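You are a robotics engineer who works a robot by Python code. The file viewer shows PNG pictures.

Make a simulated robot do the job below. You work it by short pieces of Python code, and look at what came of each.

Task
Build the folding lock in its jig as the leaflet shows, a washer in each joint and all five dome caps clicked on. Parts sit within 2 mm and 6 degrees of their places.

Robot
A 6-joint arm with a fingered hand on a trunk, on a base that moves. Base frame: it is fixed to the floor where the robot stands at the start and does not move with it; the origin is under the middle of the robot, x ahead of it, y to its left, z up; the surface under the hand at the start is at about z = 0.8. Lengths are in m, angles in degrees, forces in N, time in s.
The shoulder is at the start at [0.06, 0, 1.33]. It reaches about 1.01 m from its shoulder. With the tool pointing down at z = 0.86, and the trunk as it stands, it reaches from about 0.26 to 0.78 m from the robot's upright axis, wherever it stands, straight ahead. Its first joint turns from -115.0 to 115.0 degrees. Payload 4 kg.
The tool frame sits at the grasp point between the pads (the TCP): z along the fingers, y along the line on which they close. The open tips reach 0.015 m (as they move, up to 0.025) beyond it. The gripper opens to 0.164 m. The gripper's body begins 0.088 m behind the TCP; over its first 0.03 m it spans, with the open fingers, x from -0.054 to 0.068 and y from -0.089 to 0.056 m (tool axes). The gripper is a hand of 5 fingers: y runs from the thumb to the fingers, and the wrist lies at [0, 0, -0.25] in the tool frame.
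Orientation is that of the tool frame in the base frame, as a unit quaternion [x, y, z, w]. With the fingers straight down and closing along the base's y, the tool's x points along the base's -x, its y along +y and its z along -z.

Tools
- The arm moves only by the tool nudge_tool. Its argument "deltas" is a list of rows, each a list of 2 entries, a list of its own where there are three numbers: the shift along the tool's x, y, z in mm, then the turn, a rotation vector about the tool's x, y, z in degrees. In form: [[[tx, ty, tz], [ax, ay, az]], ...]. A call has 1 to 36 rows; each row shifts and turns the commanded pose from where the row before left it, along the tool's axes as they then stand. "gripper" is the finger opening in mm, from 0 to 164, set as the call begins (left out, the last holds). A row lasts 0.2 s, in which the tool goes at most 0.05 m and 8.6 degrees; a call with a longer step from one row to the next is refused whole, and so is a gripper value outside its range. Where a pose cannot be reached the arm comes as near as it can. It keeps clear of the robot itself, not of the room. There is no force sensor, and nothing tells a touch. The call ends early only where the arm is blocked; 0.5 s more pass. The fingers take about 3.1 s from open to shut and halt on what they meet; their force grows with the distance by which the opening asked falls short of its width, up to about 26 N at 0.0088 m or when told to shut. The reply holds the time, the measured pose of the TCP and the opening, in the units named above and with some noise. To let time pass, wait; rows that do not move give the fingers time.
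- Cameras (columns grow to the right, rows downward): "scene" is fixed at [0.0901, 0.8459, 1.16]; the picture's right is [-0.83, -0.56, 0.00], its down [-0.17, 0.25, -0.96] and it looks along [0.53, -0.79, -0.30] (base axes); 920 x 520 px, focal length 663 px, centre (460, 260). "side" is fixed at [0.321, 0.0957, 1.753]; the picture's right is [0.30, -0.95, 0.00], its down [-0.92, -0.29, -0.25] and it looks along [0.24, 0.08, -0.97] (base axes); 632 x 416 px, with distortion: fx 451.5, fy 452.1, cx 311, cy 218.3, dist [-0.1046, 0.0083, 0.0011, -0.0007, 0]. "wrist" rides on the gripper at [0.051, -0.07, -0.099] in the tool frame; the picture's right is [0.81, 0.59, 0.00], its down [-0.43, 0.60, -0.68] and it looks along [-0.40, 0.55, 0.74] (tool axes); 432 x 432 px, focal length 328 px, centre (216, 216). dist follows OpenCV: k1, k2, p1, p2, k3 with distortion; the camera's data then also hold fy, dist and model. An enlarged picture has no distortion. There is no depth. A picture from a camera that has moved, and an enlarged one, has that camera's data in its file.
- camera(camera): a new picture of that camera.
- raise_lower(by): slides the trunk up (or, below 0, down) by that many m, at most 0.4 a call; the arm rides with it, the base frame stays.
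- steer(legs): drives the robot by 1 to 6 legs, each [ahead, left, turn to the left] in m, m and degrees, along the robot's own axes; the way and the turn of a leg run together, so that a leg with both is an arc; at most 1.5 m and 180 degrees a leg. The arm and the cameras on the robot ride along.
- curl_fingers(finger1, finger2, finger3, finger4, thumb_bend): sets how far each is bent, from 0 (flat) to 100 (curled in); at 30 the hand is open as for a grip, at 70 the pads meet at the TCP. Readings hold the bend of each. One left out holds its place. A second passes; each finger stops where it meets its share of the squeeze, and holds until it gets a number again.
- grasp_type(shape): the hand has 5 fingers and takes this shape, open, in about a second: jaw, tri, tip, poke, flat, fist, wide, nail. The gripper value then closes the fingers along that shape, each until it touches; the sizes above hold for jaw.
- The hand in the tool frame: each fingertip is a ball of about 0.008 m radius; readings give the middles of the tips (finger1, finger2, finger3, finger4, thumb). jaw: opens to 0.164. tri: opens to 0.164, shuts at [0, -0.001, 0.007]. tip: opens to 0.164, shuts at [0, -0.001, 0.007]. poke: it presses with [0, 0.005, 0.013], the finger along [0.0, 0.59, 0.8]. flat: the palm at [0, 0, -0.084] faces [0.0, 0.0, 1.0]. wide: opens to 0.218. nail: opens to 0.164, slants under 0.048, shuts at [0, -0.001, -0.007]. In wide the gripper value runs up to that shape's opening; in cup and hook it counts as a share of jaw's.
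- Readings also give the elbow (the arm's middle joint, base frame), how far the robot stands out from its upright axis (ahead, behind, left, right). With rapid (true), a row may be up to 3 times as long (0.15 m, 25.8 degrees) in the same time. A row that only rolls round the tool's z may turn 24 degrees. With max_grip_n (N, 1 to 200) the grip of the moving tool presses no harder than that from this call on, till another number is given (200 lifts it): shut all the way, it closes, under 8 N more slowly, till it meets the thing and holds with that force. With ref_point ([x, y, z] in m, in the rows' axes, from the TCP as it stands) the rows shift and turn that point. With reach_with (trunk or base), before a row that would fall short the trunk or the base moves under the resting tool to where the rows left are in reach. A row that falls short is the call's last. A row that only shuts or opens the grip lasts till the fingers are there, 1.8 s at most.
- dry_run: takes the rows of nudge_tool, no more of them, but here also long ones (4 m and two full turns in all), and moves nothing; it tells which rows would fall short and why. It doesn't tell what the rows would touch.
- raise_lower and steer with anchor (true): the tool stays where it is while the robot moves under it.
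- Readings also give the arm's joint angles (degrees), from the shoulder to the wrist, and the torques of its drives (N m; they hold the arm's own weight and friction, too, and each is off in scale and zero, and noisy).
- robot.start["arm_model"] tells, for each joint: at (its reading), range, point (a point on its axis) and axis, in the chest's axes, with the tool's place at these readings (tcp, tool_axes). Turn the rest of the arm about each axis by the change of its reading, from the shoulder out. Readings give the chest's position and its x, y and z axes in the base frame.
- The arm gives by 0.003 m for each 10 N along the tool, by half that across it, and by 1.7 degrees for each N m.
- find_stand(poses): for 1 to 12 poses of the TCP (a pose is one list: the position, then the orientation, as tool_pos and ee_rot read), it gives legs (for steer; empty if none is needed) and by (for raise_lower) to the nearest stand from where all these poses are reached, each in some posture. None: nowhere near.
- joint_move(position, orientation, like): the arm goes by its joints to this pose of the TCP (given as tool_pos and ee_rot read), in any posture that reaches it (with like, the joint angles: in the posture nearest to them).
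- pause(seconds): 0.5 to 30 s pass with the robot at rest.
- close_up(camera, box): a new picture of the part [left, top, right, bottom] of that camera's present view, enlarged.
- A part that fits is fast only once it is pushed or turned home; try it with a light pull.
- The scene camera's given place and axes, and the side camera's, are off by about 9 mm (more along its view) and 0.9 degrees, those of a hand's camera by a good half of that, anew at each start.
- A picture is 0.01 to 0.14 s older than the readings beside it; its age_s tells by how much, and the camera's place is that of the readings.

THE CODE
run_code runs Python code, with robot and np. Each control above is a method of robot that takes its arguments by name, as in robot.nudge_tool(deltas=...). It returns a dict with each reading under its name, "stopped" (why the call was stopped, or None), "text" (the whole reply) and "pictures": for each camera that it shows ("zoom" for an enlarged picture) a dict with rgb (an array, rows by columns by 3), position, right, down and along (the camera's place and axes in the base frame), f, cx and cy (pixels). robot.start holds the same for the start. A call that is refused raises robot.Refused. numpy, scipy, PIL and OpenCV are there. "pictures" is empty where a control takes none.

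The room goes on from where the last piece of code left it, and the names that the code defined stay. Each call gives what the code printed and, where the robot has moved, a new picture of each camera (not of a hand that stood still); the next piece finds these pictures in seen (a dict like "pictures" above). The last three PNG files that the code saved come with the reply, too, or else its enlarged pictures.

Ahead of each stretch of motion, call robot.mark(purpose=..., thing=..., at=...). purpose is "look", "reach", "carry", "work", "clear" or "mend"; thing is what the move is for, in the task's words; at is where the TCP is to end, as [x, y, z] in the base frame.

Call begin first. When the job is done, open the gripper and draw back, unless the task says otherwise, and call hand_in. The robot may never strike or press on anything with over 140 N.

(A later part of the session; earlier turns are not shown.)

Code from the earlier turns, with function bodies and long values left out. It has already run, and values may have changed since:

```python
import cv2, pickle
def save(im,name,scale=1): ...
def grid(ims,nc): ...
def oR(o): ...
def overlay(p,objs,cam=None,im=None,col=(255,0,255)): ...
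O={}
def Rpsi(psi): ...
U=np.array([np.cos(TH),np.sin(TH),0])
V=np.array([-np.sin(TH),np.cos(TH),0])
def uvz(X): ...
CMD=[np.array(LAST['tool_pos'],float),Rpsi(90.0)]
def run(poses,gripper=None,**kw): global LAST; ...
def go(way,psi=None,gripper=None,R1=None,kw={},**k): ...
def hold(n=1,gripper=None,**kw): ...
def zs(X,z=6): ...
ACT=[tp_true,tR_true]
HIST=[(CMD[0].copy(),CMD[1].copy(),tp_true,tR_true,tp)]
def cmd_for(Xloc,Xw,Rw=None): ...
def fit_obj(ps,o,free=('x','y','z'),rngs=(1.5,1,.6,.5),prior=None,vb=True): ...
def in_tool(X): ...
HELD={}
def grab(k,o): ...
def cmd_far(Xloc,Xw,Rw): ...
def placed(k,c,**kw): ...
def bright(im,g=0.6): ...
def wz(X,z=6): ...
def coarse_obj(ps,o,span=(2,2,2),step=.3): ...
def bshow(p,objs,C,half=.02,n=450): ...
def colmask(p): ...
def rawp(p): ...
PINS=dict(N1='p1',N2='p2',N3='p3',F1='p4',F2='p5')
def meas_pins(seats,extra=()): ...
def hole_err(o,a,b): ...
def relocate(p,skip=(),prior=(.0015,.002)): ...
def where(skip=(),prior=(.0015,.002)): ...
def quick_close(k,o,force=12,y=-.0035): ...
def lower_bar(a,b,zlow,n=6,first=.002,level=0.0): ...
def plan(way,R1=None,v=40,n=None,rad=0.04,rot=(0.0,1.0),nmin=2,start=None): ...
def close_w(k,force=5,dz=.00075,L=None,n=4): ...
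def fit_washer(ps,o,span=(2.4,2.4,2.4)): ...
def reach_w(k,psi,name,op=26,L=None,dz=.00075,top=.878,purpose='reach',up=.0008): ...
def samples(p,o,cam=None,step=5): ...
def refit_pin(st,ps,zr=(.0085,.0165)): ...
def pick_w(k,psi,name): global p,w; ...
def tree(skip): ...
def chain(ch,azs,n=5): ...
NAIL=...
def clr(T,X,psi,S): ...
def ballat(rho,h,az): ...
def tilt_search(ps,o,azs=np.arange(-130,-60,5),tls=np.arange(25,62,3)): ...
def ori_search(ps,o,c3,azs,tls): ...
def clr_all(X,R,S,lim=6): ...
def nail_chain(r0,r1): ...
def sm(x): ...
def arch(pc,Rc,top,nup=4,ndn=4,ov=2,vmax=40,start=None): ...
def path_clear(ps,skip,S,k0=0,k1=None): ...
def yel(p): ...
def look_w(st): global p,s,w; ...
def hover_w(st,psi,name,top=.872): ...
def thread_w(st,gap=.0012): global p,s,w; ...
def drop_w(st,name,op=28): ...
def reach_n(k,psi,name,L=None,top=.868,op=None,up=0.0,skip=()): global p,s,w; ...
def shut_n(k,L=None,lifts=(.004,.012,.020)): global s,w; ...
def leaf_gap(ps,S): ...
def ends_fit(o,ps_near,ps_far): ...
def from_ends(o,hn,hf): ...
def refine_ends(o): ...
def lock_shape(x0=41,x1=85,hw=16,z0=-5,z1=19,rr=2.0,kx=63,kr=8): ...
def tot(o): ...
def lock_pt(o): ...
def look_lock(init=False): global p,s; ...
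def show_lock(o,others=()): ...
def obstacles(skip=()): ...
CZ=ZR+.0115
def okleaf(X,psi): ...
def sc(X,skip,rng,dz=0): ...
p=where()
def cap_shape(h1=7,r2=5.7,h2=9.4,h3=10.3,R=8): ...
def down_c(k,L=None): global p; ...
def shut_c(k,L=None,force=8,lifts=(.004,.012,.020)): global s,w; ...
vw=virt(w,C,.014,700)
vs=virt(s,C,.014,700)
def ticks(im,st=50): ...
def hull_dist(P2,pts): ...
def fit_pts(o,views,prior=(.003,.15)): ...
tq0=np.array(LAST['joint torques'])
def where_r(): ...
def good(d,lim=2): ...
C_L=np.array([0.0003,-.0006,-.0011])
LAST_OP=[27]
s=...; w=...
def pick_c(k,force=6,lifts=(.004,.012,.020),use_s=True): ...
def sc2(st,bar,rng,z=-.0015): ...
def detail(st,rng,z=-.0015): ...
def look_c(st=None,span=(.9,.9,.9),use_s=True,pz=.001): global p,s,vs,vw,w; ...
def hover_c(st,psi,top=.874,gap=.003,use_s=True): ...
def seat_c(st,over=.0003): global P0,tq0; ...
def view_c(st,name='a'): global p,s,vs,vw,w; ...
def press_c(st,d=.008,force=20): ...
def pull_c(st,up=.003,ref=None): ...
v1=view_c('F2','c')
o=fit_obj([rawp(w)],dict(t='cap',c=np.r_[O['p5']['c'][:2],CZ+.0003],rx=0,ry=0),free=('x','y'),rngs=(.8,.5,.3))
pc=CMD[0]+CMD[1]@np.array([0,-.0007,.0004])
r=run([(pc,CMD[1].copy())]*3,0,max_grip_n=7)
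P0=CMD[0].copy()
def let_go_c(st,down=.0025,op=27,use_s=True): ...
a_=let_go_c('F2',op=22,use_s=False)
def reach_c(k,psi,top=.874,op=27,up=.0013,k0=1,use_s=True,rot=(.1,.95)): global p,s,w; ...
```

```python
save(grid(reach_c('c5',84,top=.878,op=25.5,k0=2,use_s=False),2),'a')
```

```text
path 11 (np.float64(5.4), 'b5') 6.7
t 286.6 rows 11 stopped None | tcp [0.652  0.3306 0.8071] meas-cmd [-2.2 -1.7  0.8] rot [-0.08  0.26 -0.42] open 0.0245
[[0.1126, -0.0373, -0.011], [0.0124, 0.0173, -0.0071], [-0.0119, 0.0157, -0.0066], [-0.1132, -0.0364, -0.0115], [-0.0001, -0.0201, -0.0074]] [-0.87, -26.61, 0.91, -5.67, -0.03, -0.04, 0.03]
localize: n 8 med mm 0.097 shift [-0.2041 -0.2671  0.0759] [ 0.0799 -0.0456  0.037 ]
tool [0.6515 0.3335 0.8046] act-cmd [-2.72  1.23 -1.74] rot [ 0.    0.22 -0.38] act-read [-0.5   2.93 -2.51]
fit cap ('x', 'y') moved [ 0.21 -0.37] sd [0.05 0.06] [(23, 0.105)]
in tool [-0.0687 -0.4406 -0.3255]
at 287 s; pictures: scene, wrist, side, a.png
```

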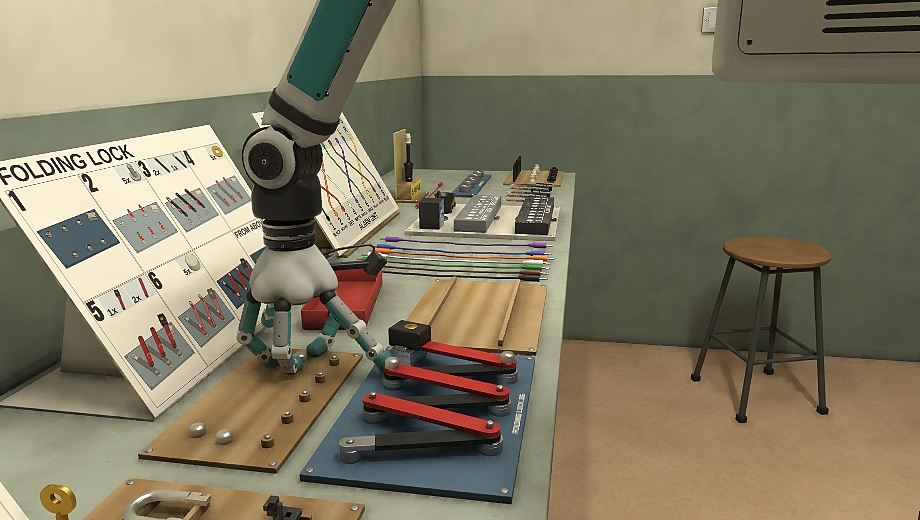

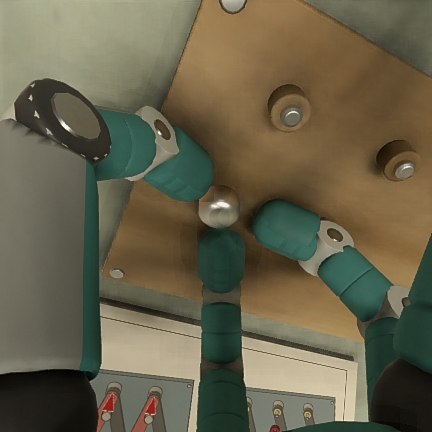

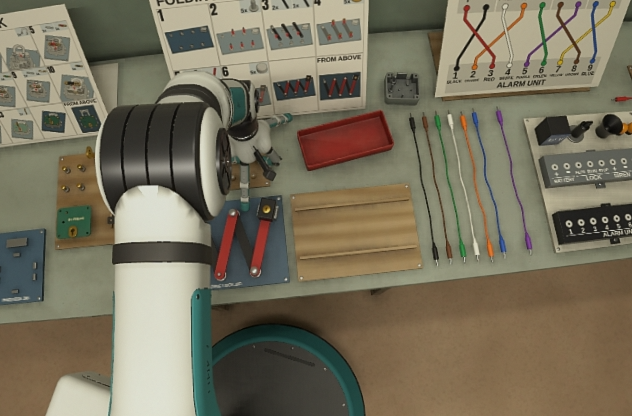

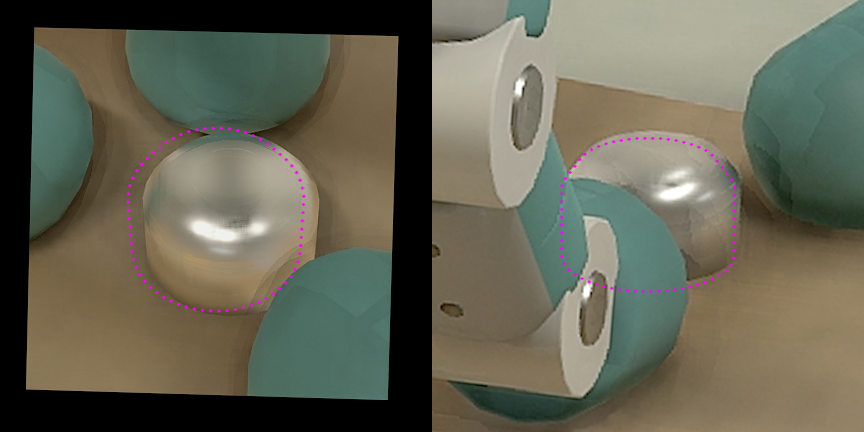

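```python
p=where(skip=('c5',)); del HIST[-2]; w=wz(O['c5']['c']+[0,0,.004],5); s=zs(O['c5']['c'])
o=coarse_obj([colmask(w),colmask(s)],O['c5'],span=(2.7,2.7,0),step=.3); o=fit_obj([colmask(w),colmask(s)],o,free=('x','y'),rngs=(.6,.4,.3)); print(in_tool(o['c'])*1e3,uvz(o['c']-O['c5']['c'])*1e3); O['c5']['c']=o['c']
save(grid([bshow(q,[o],o['c']+[0,0,.004],n=432) for q in(w,s)],2),'b')
def pick_c(k,force=6,lifts=(.004,.012,.020),use_s=True,z=-.0009):
    pc,Rc=cmd_for(np.array([.0003,-.0010,z]),O[k]['c']); r=go([pc],n=1)
    r=hold(3,gripper=0,max_grip_n=force); LAST_OP[0]=0; print(r['fingertips'],r['joint torques'])
    c0=CMD[0].copy(); r=run([(c0+[0,0,z],CMD[1].copy()) for z in lifts]); print(r['fingertips'])
    O[k]['held']=True; HELD.clear(); HELD.update(k=k,L=np.array([.0006,-.001,-.0007]),R=ACT[1].T)
    return look_c(use_s=use_s,span=(1.2,1.2,1.5),pz=.001 if use_s else .0003)
save(grid(pick_c('c5'),2),'a')
```

```text
localize: n 7 med mm 0.089 shift [-0.1477 -0.0848 -0.4937] [ 0.085  -0.0519  0.0388]
tool [0.6515 0.3335 0.8046] act-cmd [-2.72  1.23 -1.75] rot [ 0.01  0.21 -0.38] act-read [-0.5   2.93 -2.52]
fit cap ('x', 'y') moved [ 0.12 -0.13] sd [0.03 0.03] [(61, 0.029), (33, 0.095)]
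[-0.9267 -1.6889 -0.3373] [ 0.1436 -1.5026  0.    ]
t 287.1 rows 1 stopped None | tcp [0.6525 0.3301 0.8071] meas-cmd [-2.9 -1.4  1.3] rot [-0.08  0.26 -0.42] open 0.0245
t 288.2 rows 3 stopped None | tcp [0.6544 0.3301 0.8064] meas-cmd [-1.  -1.4  0.6] rot [-0.07  0.38 -0.42] open 0.0118
[[0.1101, -0.0355, -0.008], [0.008, 0.0106, -0.007], [-0.0095, 0.0117, -0.0073], [-0.1093, -0.0349, -0.0084], [-0.0004, -0.014, -0.0069]] [-0.78, -25.16, 0.77, -5.89, 0.09, -0.09, 0.07]
t 289.3 rows 3 stopped None | tcp [0.6551 0.3312 0.8249] meas-cmd [-0.3 -0.3 -0.9] rot [-0.08  0.26 -0.42] open 0.0114
[[0.0986, -0.0324, 0.0003], [0.0084, 0.0115, -0.0078], [-0.0095, 0.0117, -0.0073], [-0.09, -0.0299, 0.0044], [-0.0003, -0.0127, -0.0066]]
localize: n 6 med mm 0.089 shift [-0.1258 -0.0049 -0.7599] [ 0.1245 -0.1399  0.055 ]
tool [0.6524 0.3333 0.8224] act-cmd [-3.    1.84 -3.4 ] rot [ 0.05  0.12 -0.36] act-read [-2.74  2.13 -2.54]
fit cap ('x', 'y', 'z', 'rx', 'ry') moved [-0.42 -0.23  0.35  0.18  2.93] sd [0.06 0.06 0.04 0.74 0.75] [(41, 0.048), (25, 0.084)]
 cap in tool [-0.17 -0.85 -0.15] tilt [0.2 2.8]
at 289 s; pictures: scene, wrist, side, b.png, a.png
```

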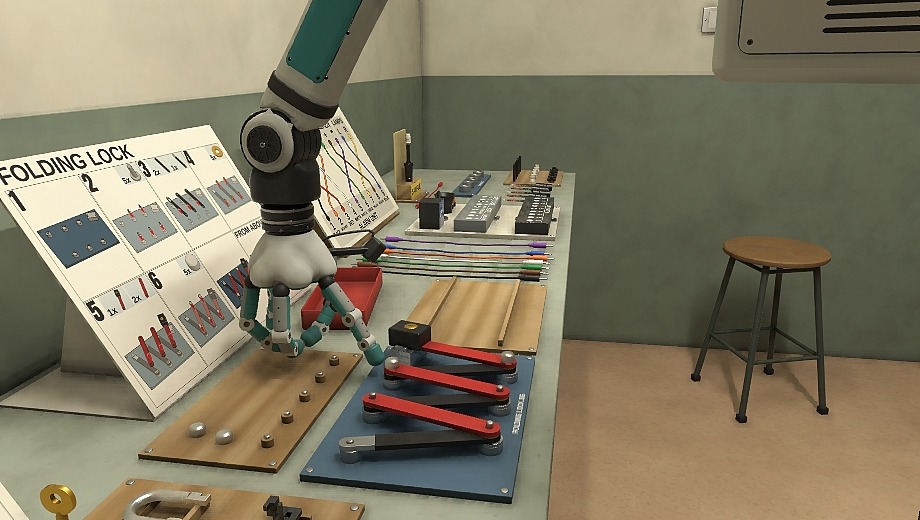

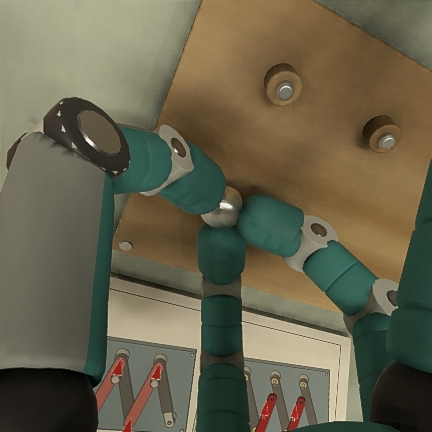

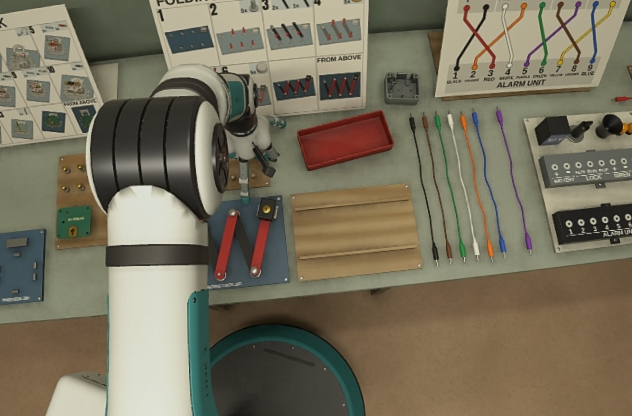

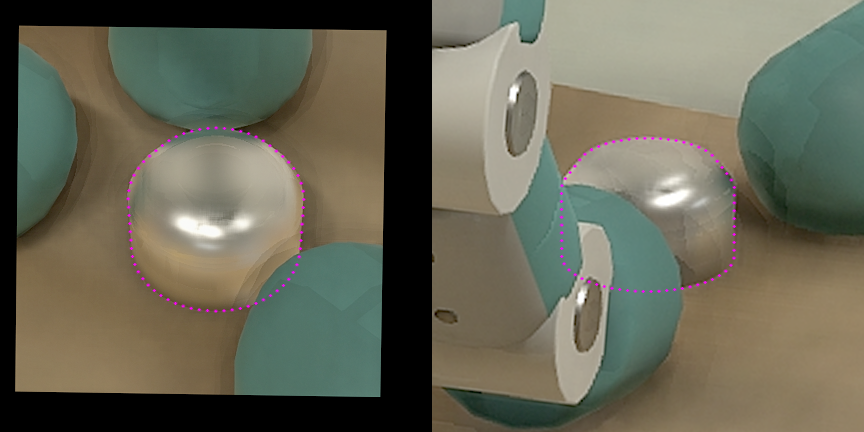

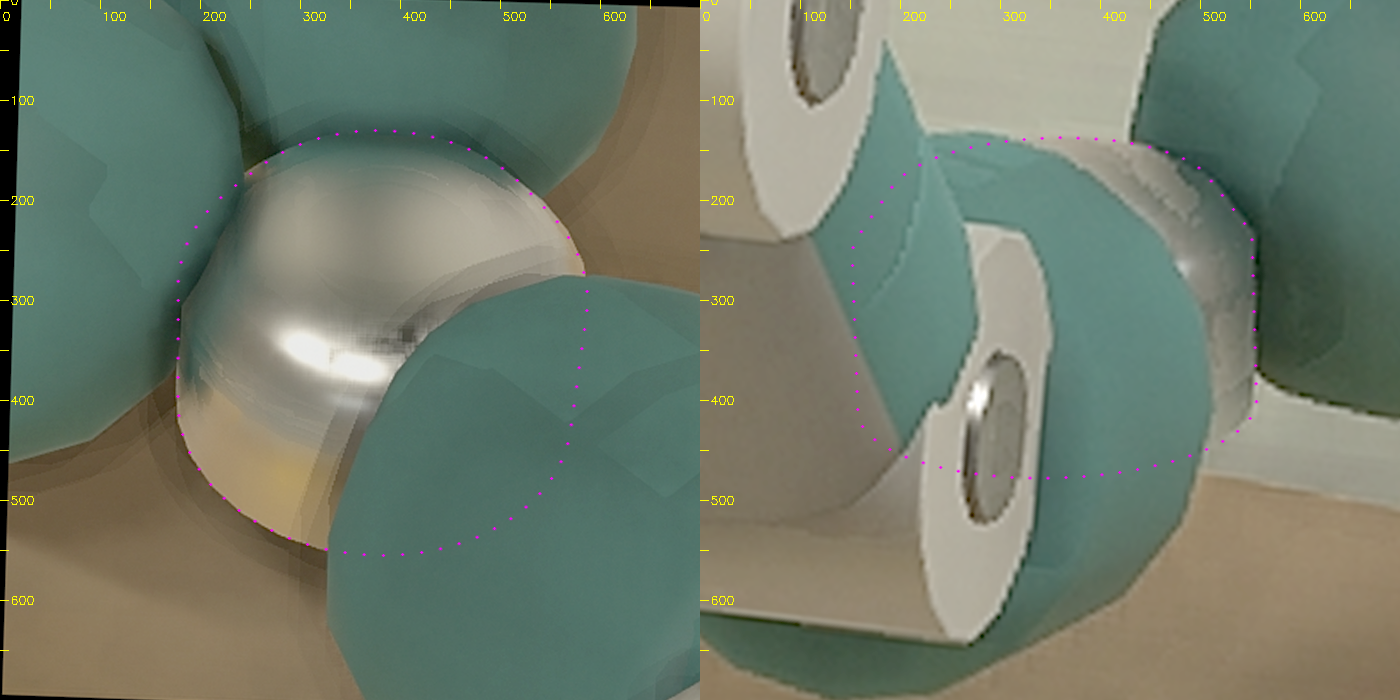

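```python
O['p4']['c'][:2]=(O['F1']['c']+.0004*U+.0001*V)[:2]; meas_pins(['F1'])
save(grid(hover_c('F1',94,top=.88,use_s=False),2),'a')
```

```text
F1 [ 0.56  0.05 -2.75]
path 11 (np.float64(5.8), 'b3') (np.float64(6.6), 'b3') 18.0
t 291.9 rows 11 stopped None | tcp [0.4869 0.39   0.8414] meas-cmd [-0.   0.1  0.6] rot [-0.09  0.21 -0.4 ] open 0.0114
[[0.0887, -0.0287, 0.0053], [0.0084, 0.0115, -0.0078], [-0.0089, 0.0106, -0.0077], [-0.0891, -0.0292, 0.0049], [-0.0003, -0.0127, -0.0066]]
localize: n 21 med mm 0.111 shift [ 0.2556 -0.3097  0.0265] [0.0511 0.0908 0.0581]
tool [0.4847 0.3926 0.8397] act-cmd [-2.21  2.72 -1.07] rot [-0.04  0.3  -0.35] act-read [-2.21  2.64 -1.71]
fit cap ('x', 'y', 'z', 'rx', 'ry') moved [-0.02 -0.15  0.11  0.04  0.6 ] sd [0.14 0.24 0.24 1.5  1.17] [(38, 0.054)]
 cap in tool [ 0.22 -1.87 -0.26] tilt [-0.4  3.5] to pin xy [ 0.92 -0.02] over pin top 3.88 over bar 9.60
at 292 s; pictures: scene, wrist, side, a.png
```

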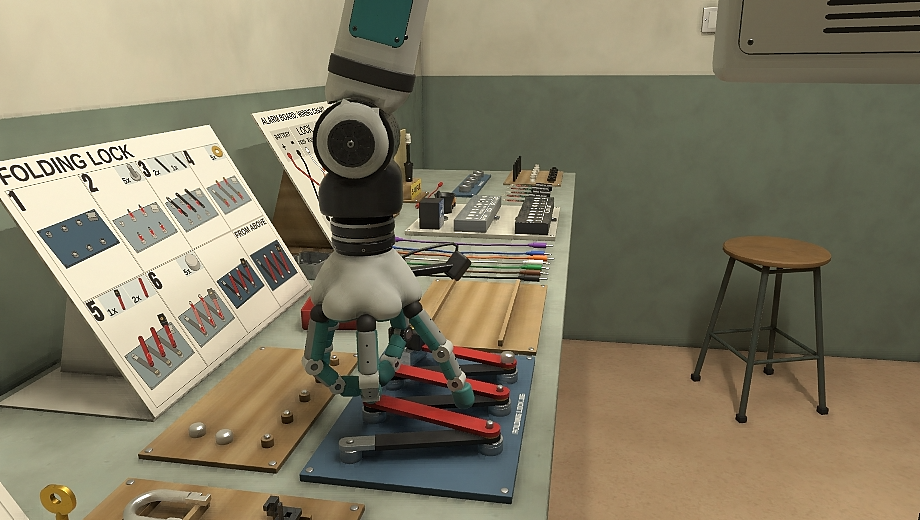

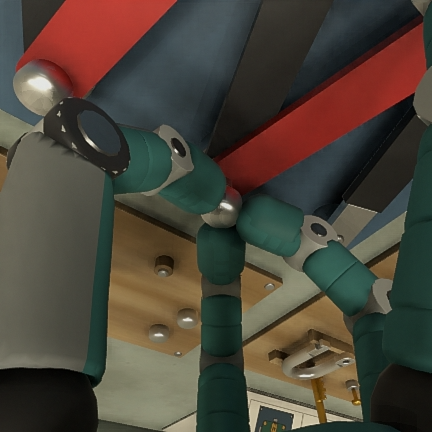

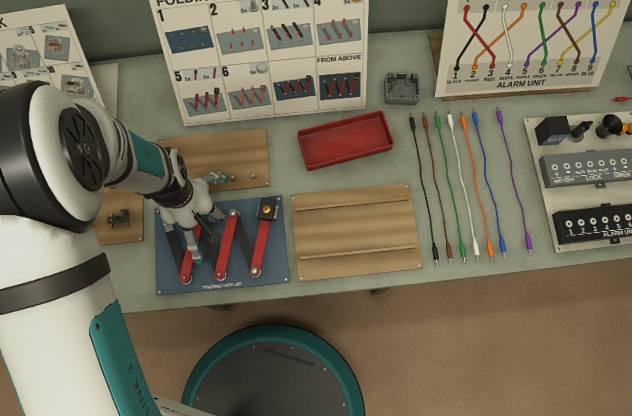

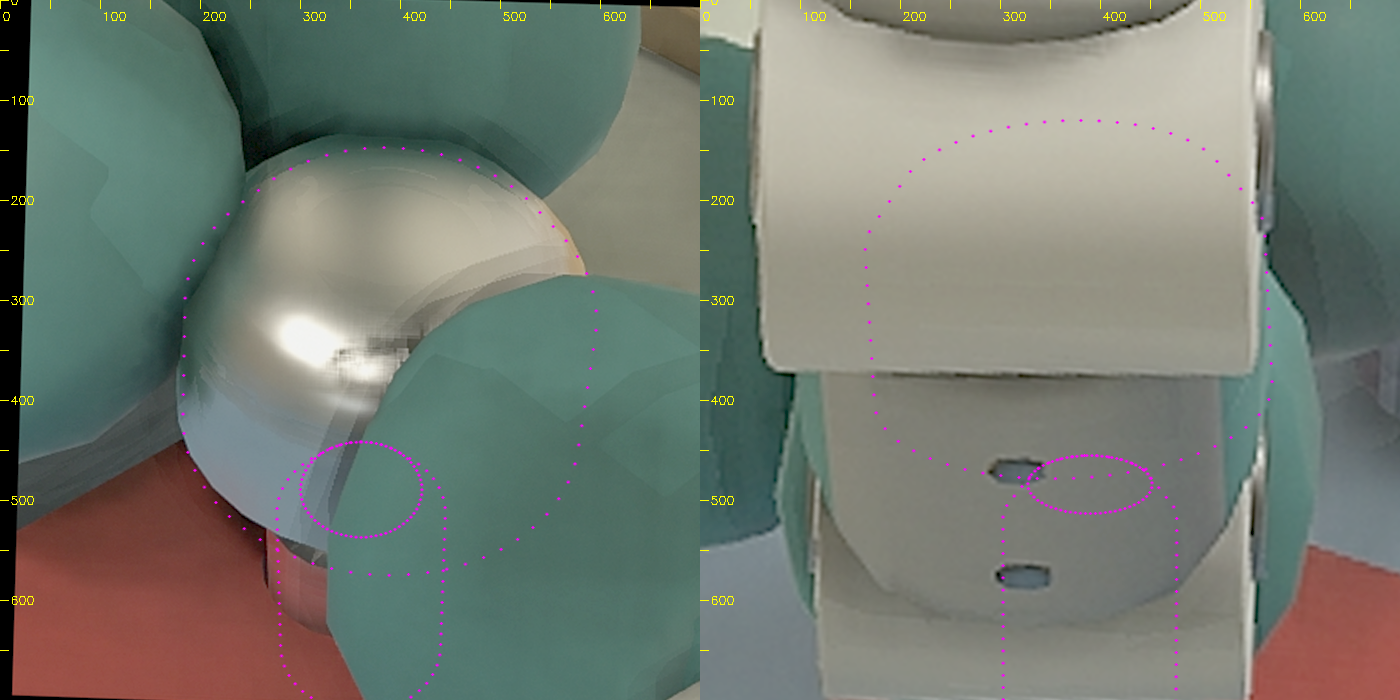

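```python
o=fit_pts(dict(O['c5'],c=ACT[0]+ACT[1]@np.array([-.0002,-.00085,-.00015]),rx=0,ry=.04),[(vw,[(250,171),(290,149),(340,136),(380,134),(430,141),(480,158),(520,180),(555,212),(578,245),(587,272),(180,350),(177,400),(185,445),(205,480),(240,512),(280,535),(325,549)])],prior=(.0005,.04))
print(in_tool(o['c'])*1e3,np.degrees([o['rx'],o['ry']])); grab('c5',o)
rw=vw['camv'][1][0][:2]; rs=vs['camv'][1][0][:2]; d=np.linalg.solve(np.array([rw,rs]),[-.00044,0]); O['p4']['c'][:2]+=d; print(uvz(O['p4']['c']-O['F1']['c'])*1e3,(o['c']-O['p4']['c'])*1e3)
save(overlay(vw,[o,O['p4']],cam=vw['camv'],im=bright(vw)),'b')
seat_c('F1'); v0=view_c('F1')
```

```text
rms mm 0.088 sd [0.16 0.31 0.31 1.78 1.22]
[ 0.0917 -1.2836 -0.5139] [-1.4845  4.2852]
[ 0.4072  0.4933 -2.7452] [ 1.3174  0.2297 24.1354]
t 293.3 rows 5 stopped None | tcp [0.4863 0.3879 0.8328] meas-cmd [ 0.5 -1.8  2.2] rot [-0.09  0.21 -0.4 ] open 0.0107
[[0.0887, -0.0287, 0.0053], [0.0074, 0.0112, -0.0072], [-0.0083, 0.0103, -0.0082], [-0.0893, -0.0292, 0.0053], [-0.0003, -0.0132, -0.0083]] [ 0.62 -0.2  -0.28  0.76 -0.03  0.05  0.03]
localize: n 20 med mm 0.109 shift [-0.529  -0.1599  0.6077] [-0.0594 -0.0112  0.0692]
tool [0.4826 0.3917 0.8302] act-cmd [-3.18  1.96 -0.42] act-read [-3.7   3.79 -2.61]
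 seat in tool [-0.73 -0.61 -0.16]
at 293 s; pictures: scene, wrist, side, b.png, a.png
```

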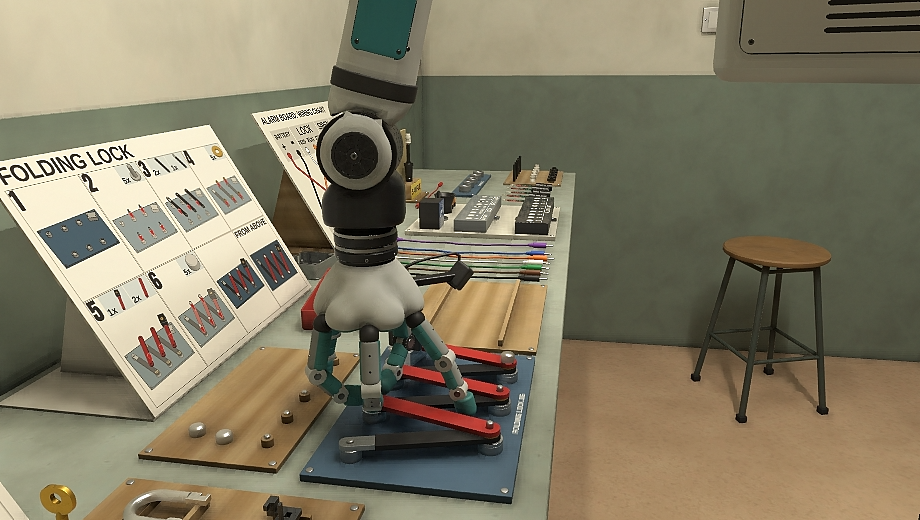

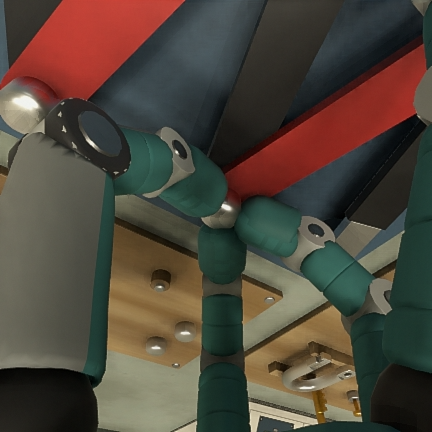

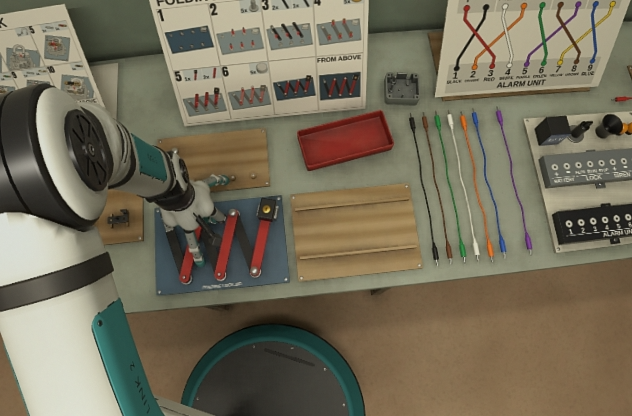

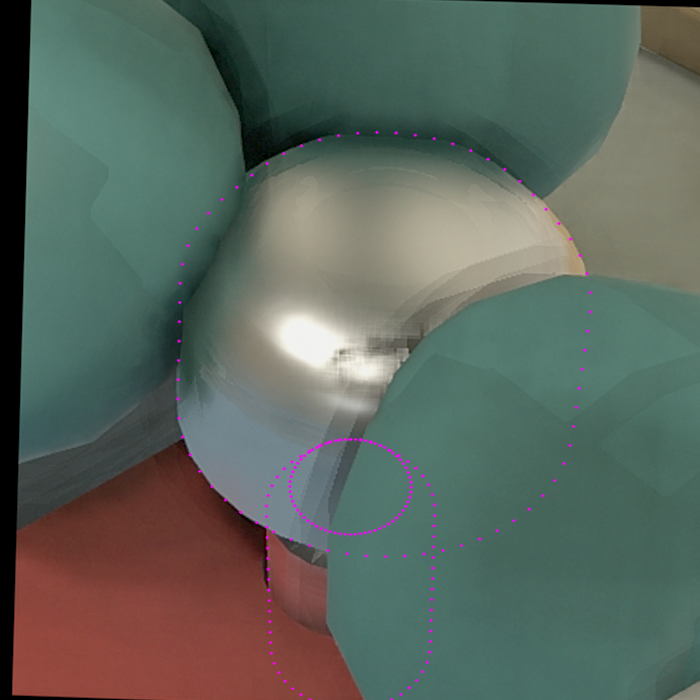

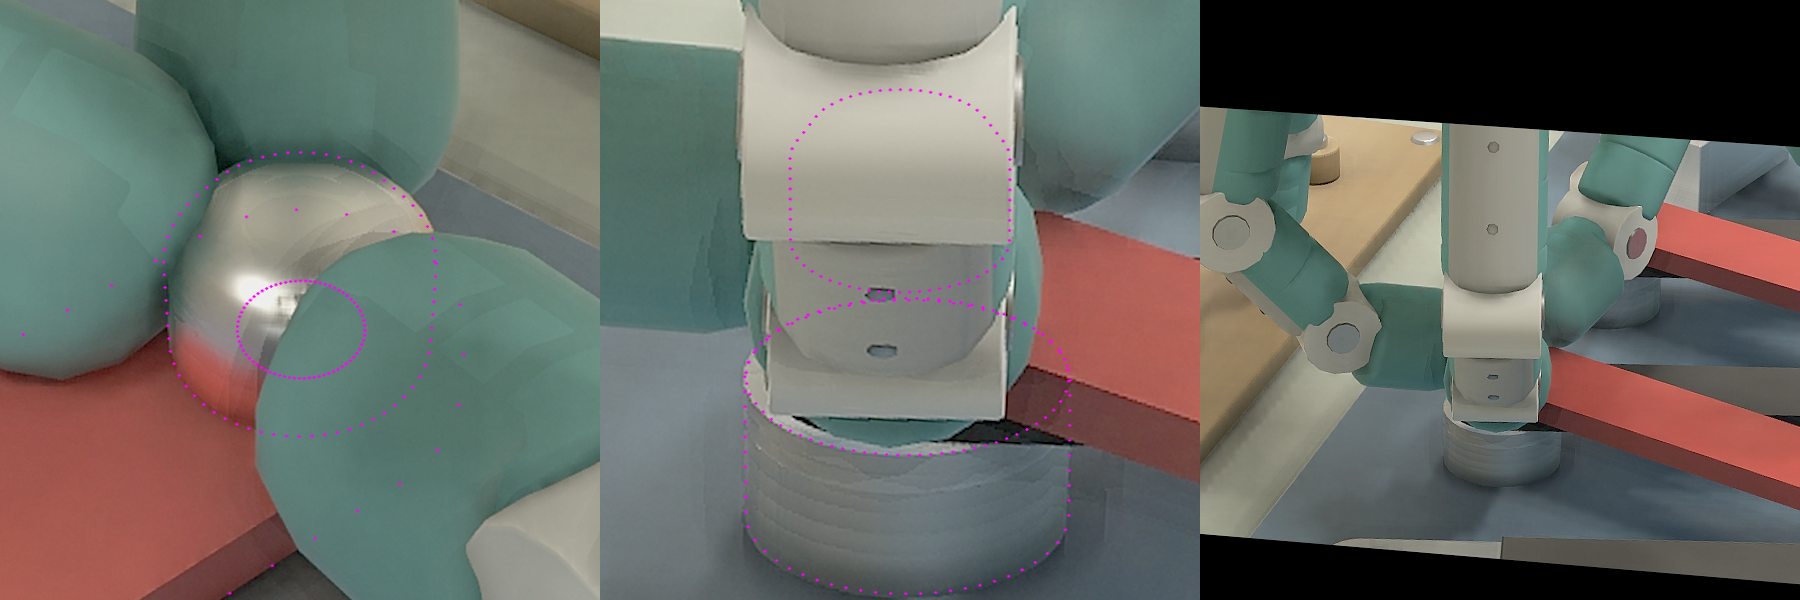

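```python
def press_c(st,d=.008,force=15):
    robot.mark(purpose='work',thing='dome cap',at=(CMD[0]-[0,0,.002]).round(4).tolist())
    r=go([P0-[0,0,d]],n=4,gripper=0,kw=dict(max_grip_n=force)); print(r['fingertips'],np.array(r['joint torques'])-tq0)
def pull_c(st,up=.003,ref=None,force=7):
    r=go([P0+[0,0,up]],n=4,gripper=0,kw=dict(max_grip_n=force)); print(r['fingertips'],np.array(r['joint torques'])-tq0)
    v=view_c(st)
    if ref is not None:
        a_,b_=bright(ref,.5),bright(v,.5); mix=np.dstack([cv2.cvtColor(a_,cv2.COLOR_RGB2GRAY),cv2.cvtColor(b_,cv2.COLOR_RGB2GRAY),cv2.cvtColor(b_,cv2.COLOR_RGB2GRAY)])
        save(grid([a_,b_,mix],3),'b')
    return v
press_c('F1'); v1=view_c('F1','c')
v2=pull_c('F1',up=.0038,ref=v0)
```

```text
t 294.6 rows 4 stopped None | tcp [0.4876 0.3891 0.8289] meas-cmd [ 1.8 -0.6  6.3] rot [-0.09  0.1  -0.4 ] open 0.0142
[[0.0893, -0.0289, 0.0049], [0.0081, 0.0096, -0.0104], [-0.0094, 0.009, -0.0104], [-0.0893, -0.0292, 0.0053], [0.0004, -0.0119, -0.0102]] [-3.08  7.31 -0.37  1.27  0.48 -0.18  0.03]
localize: n 20 med mm 0.106 shift [-0.175  -0.76    0.0601] [0.1765 0.0835 0.0936]
tool [0.4833 0.3915 0.8282] act-cmd [-2.52  1.79  5.62] act-read [-4.34  2.42 -0.68]
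 seat in tool [-0.09 -0.4  -2.13]
t 296.6 rows 4 stopped None | tcp [0.4841 0.3897 0.8354] meas-cmd [-1.7 -0.   1. ] rot [-0.09  0.21 -0.4 ] open 0.0097
[[0.0888, -0.0286, 0.0053], [0.0083, 0.011, -0.0079], [-0.0089, 0.0091, -0.008], [-0.0893, -0.0292, 0.0053], [0.0005, -0.0124, -0.0083]] [-0.55 -1.44  0.07  0.43  0.01  0.3   0.03]
localize: n 20 med mm 0.115 shift [ 0.3243  0.1738 -0.2012] [0.0171 0.0274 0.0942]
tool [0.4824 0.3916 0.8321] act-cmd [-3.43  1.85 -2.36] act-read [-1.74  1.87 -3.35]
 seat in tool [-0.98 -0.51  1.7 ]
at 297 s; pictures: scene, wrist, side, c.png, a.png, b.png
```

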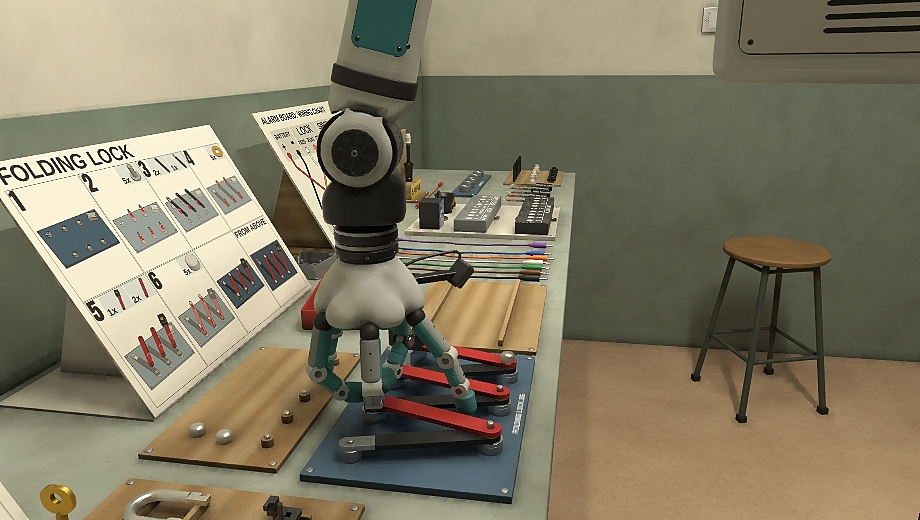

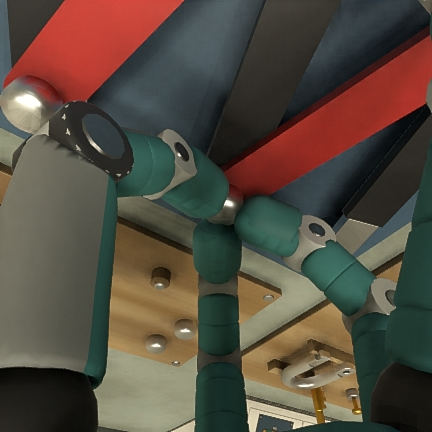

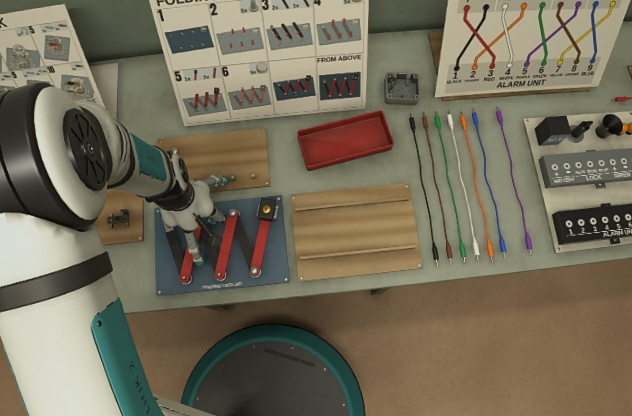

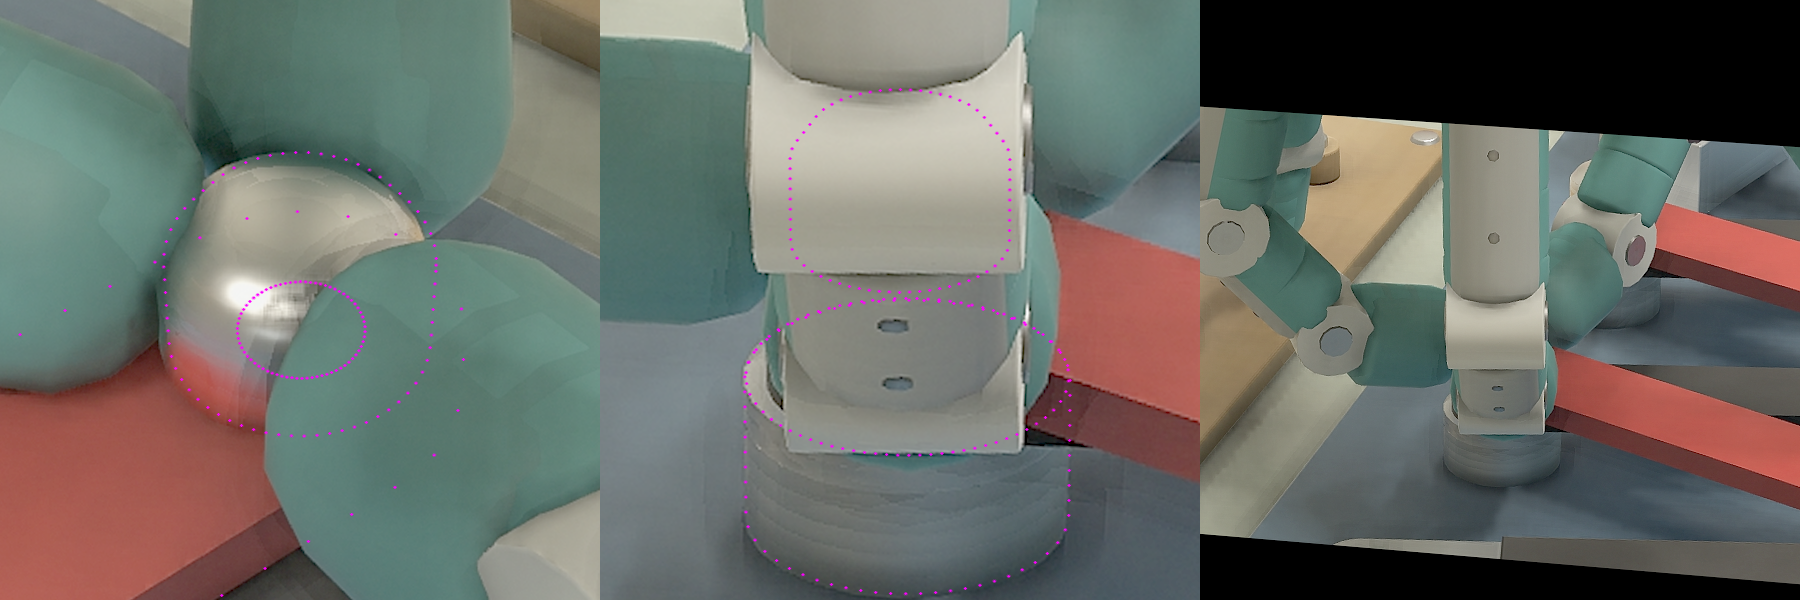

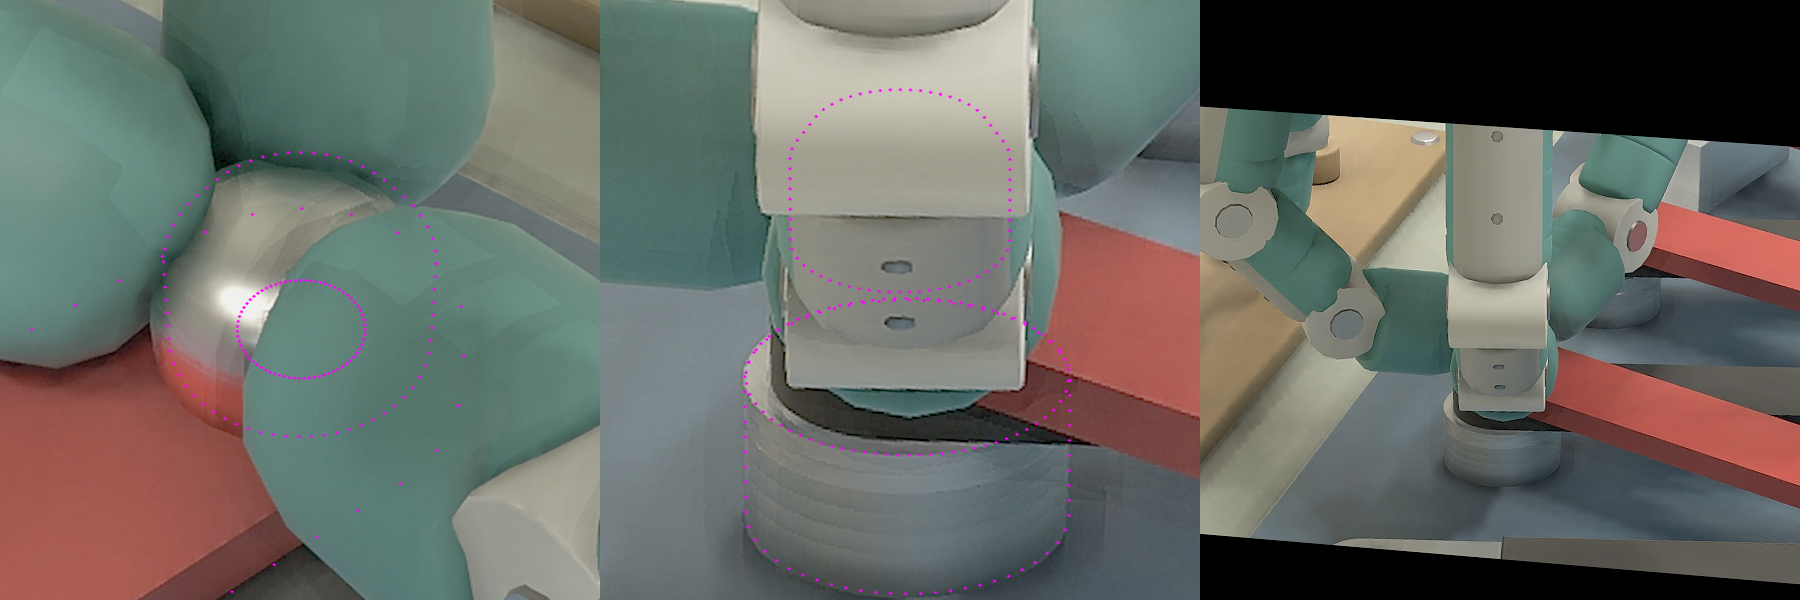

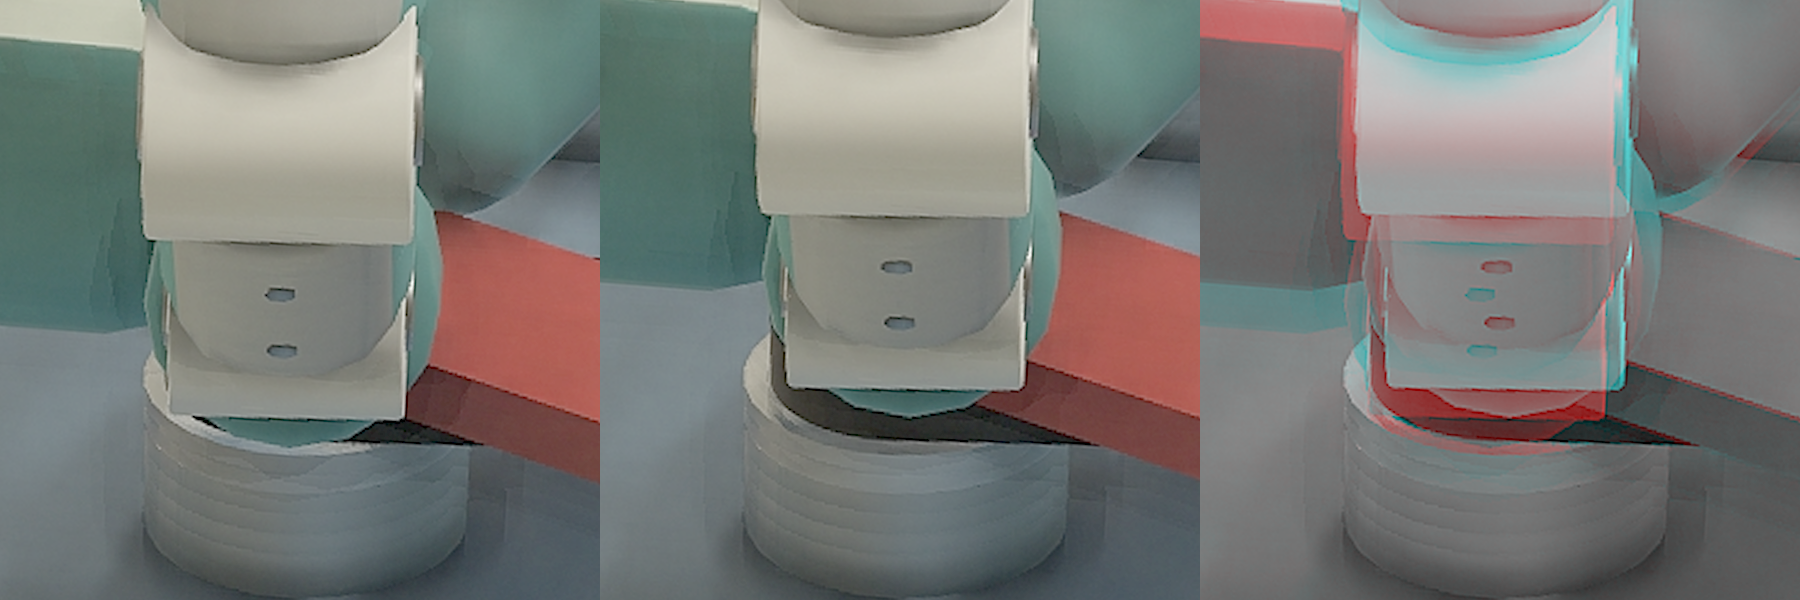

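```python
r=go([CMD[0]+[0,0,.0018]],n=2); print(r['fingertips'],np.array(r['joint torques'])-tq0)
v=view_c('F1'); a_,b_=bright(v0,.5),bright(v,.5); save(grid([a_,b_,np.dstack([cv2.cvtColor(a_,cv2.COLOR_RGB2GRAY)]+[cv2.cvtColor(b_,cv2.COLOR_RGB2GRAY)]*2)],3),'b')
```

```text
t 297.3 rows 2 stopped None | tcp [0.4848 0.39   0.8368] meas-cmd [-1.   0.3  0.6] rot [-0.09  0.21 -0.4 ] open 0.0094
[[0.0888, -0.0286, 0.0053], [0.0083, 0.011, -0.0079], [-0.0089, 0.0091, -0.008], [-0.0893, -0.0292, 0.0053], [0.0005, -0.0124, -0.0083]] [-0.29 -1.29  0.13  0.34  0.08  0.15  0.01]
localize: n 20 med mm 0.127 shift [ 0.5534 -0.6282 -0.5673] [0.144  0.0864 0.1526]
tool [0.4827 0.3917 0.834 ] act-cmd [-3.08  2.01 -2.25] act-read [-2.09  1.74 -2.85]
 seat in tool [-0.63 -0.66  3.6 ]
at 297 s; pictures: scene, wrist, side, a.png, b.png
```

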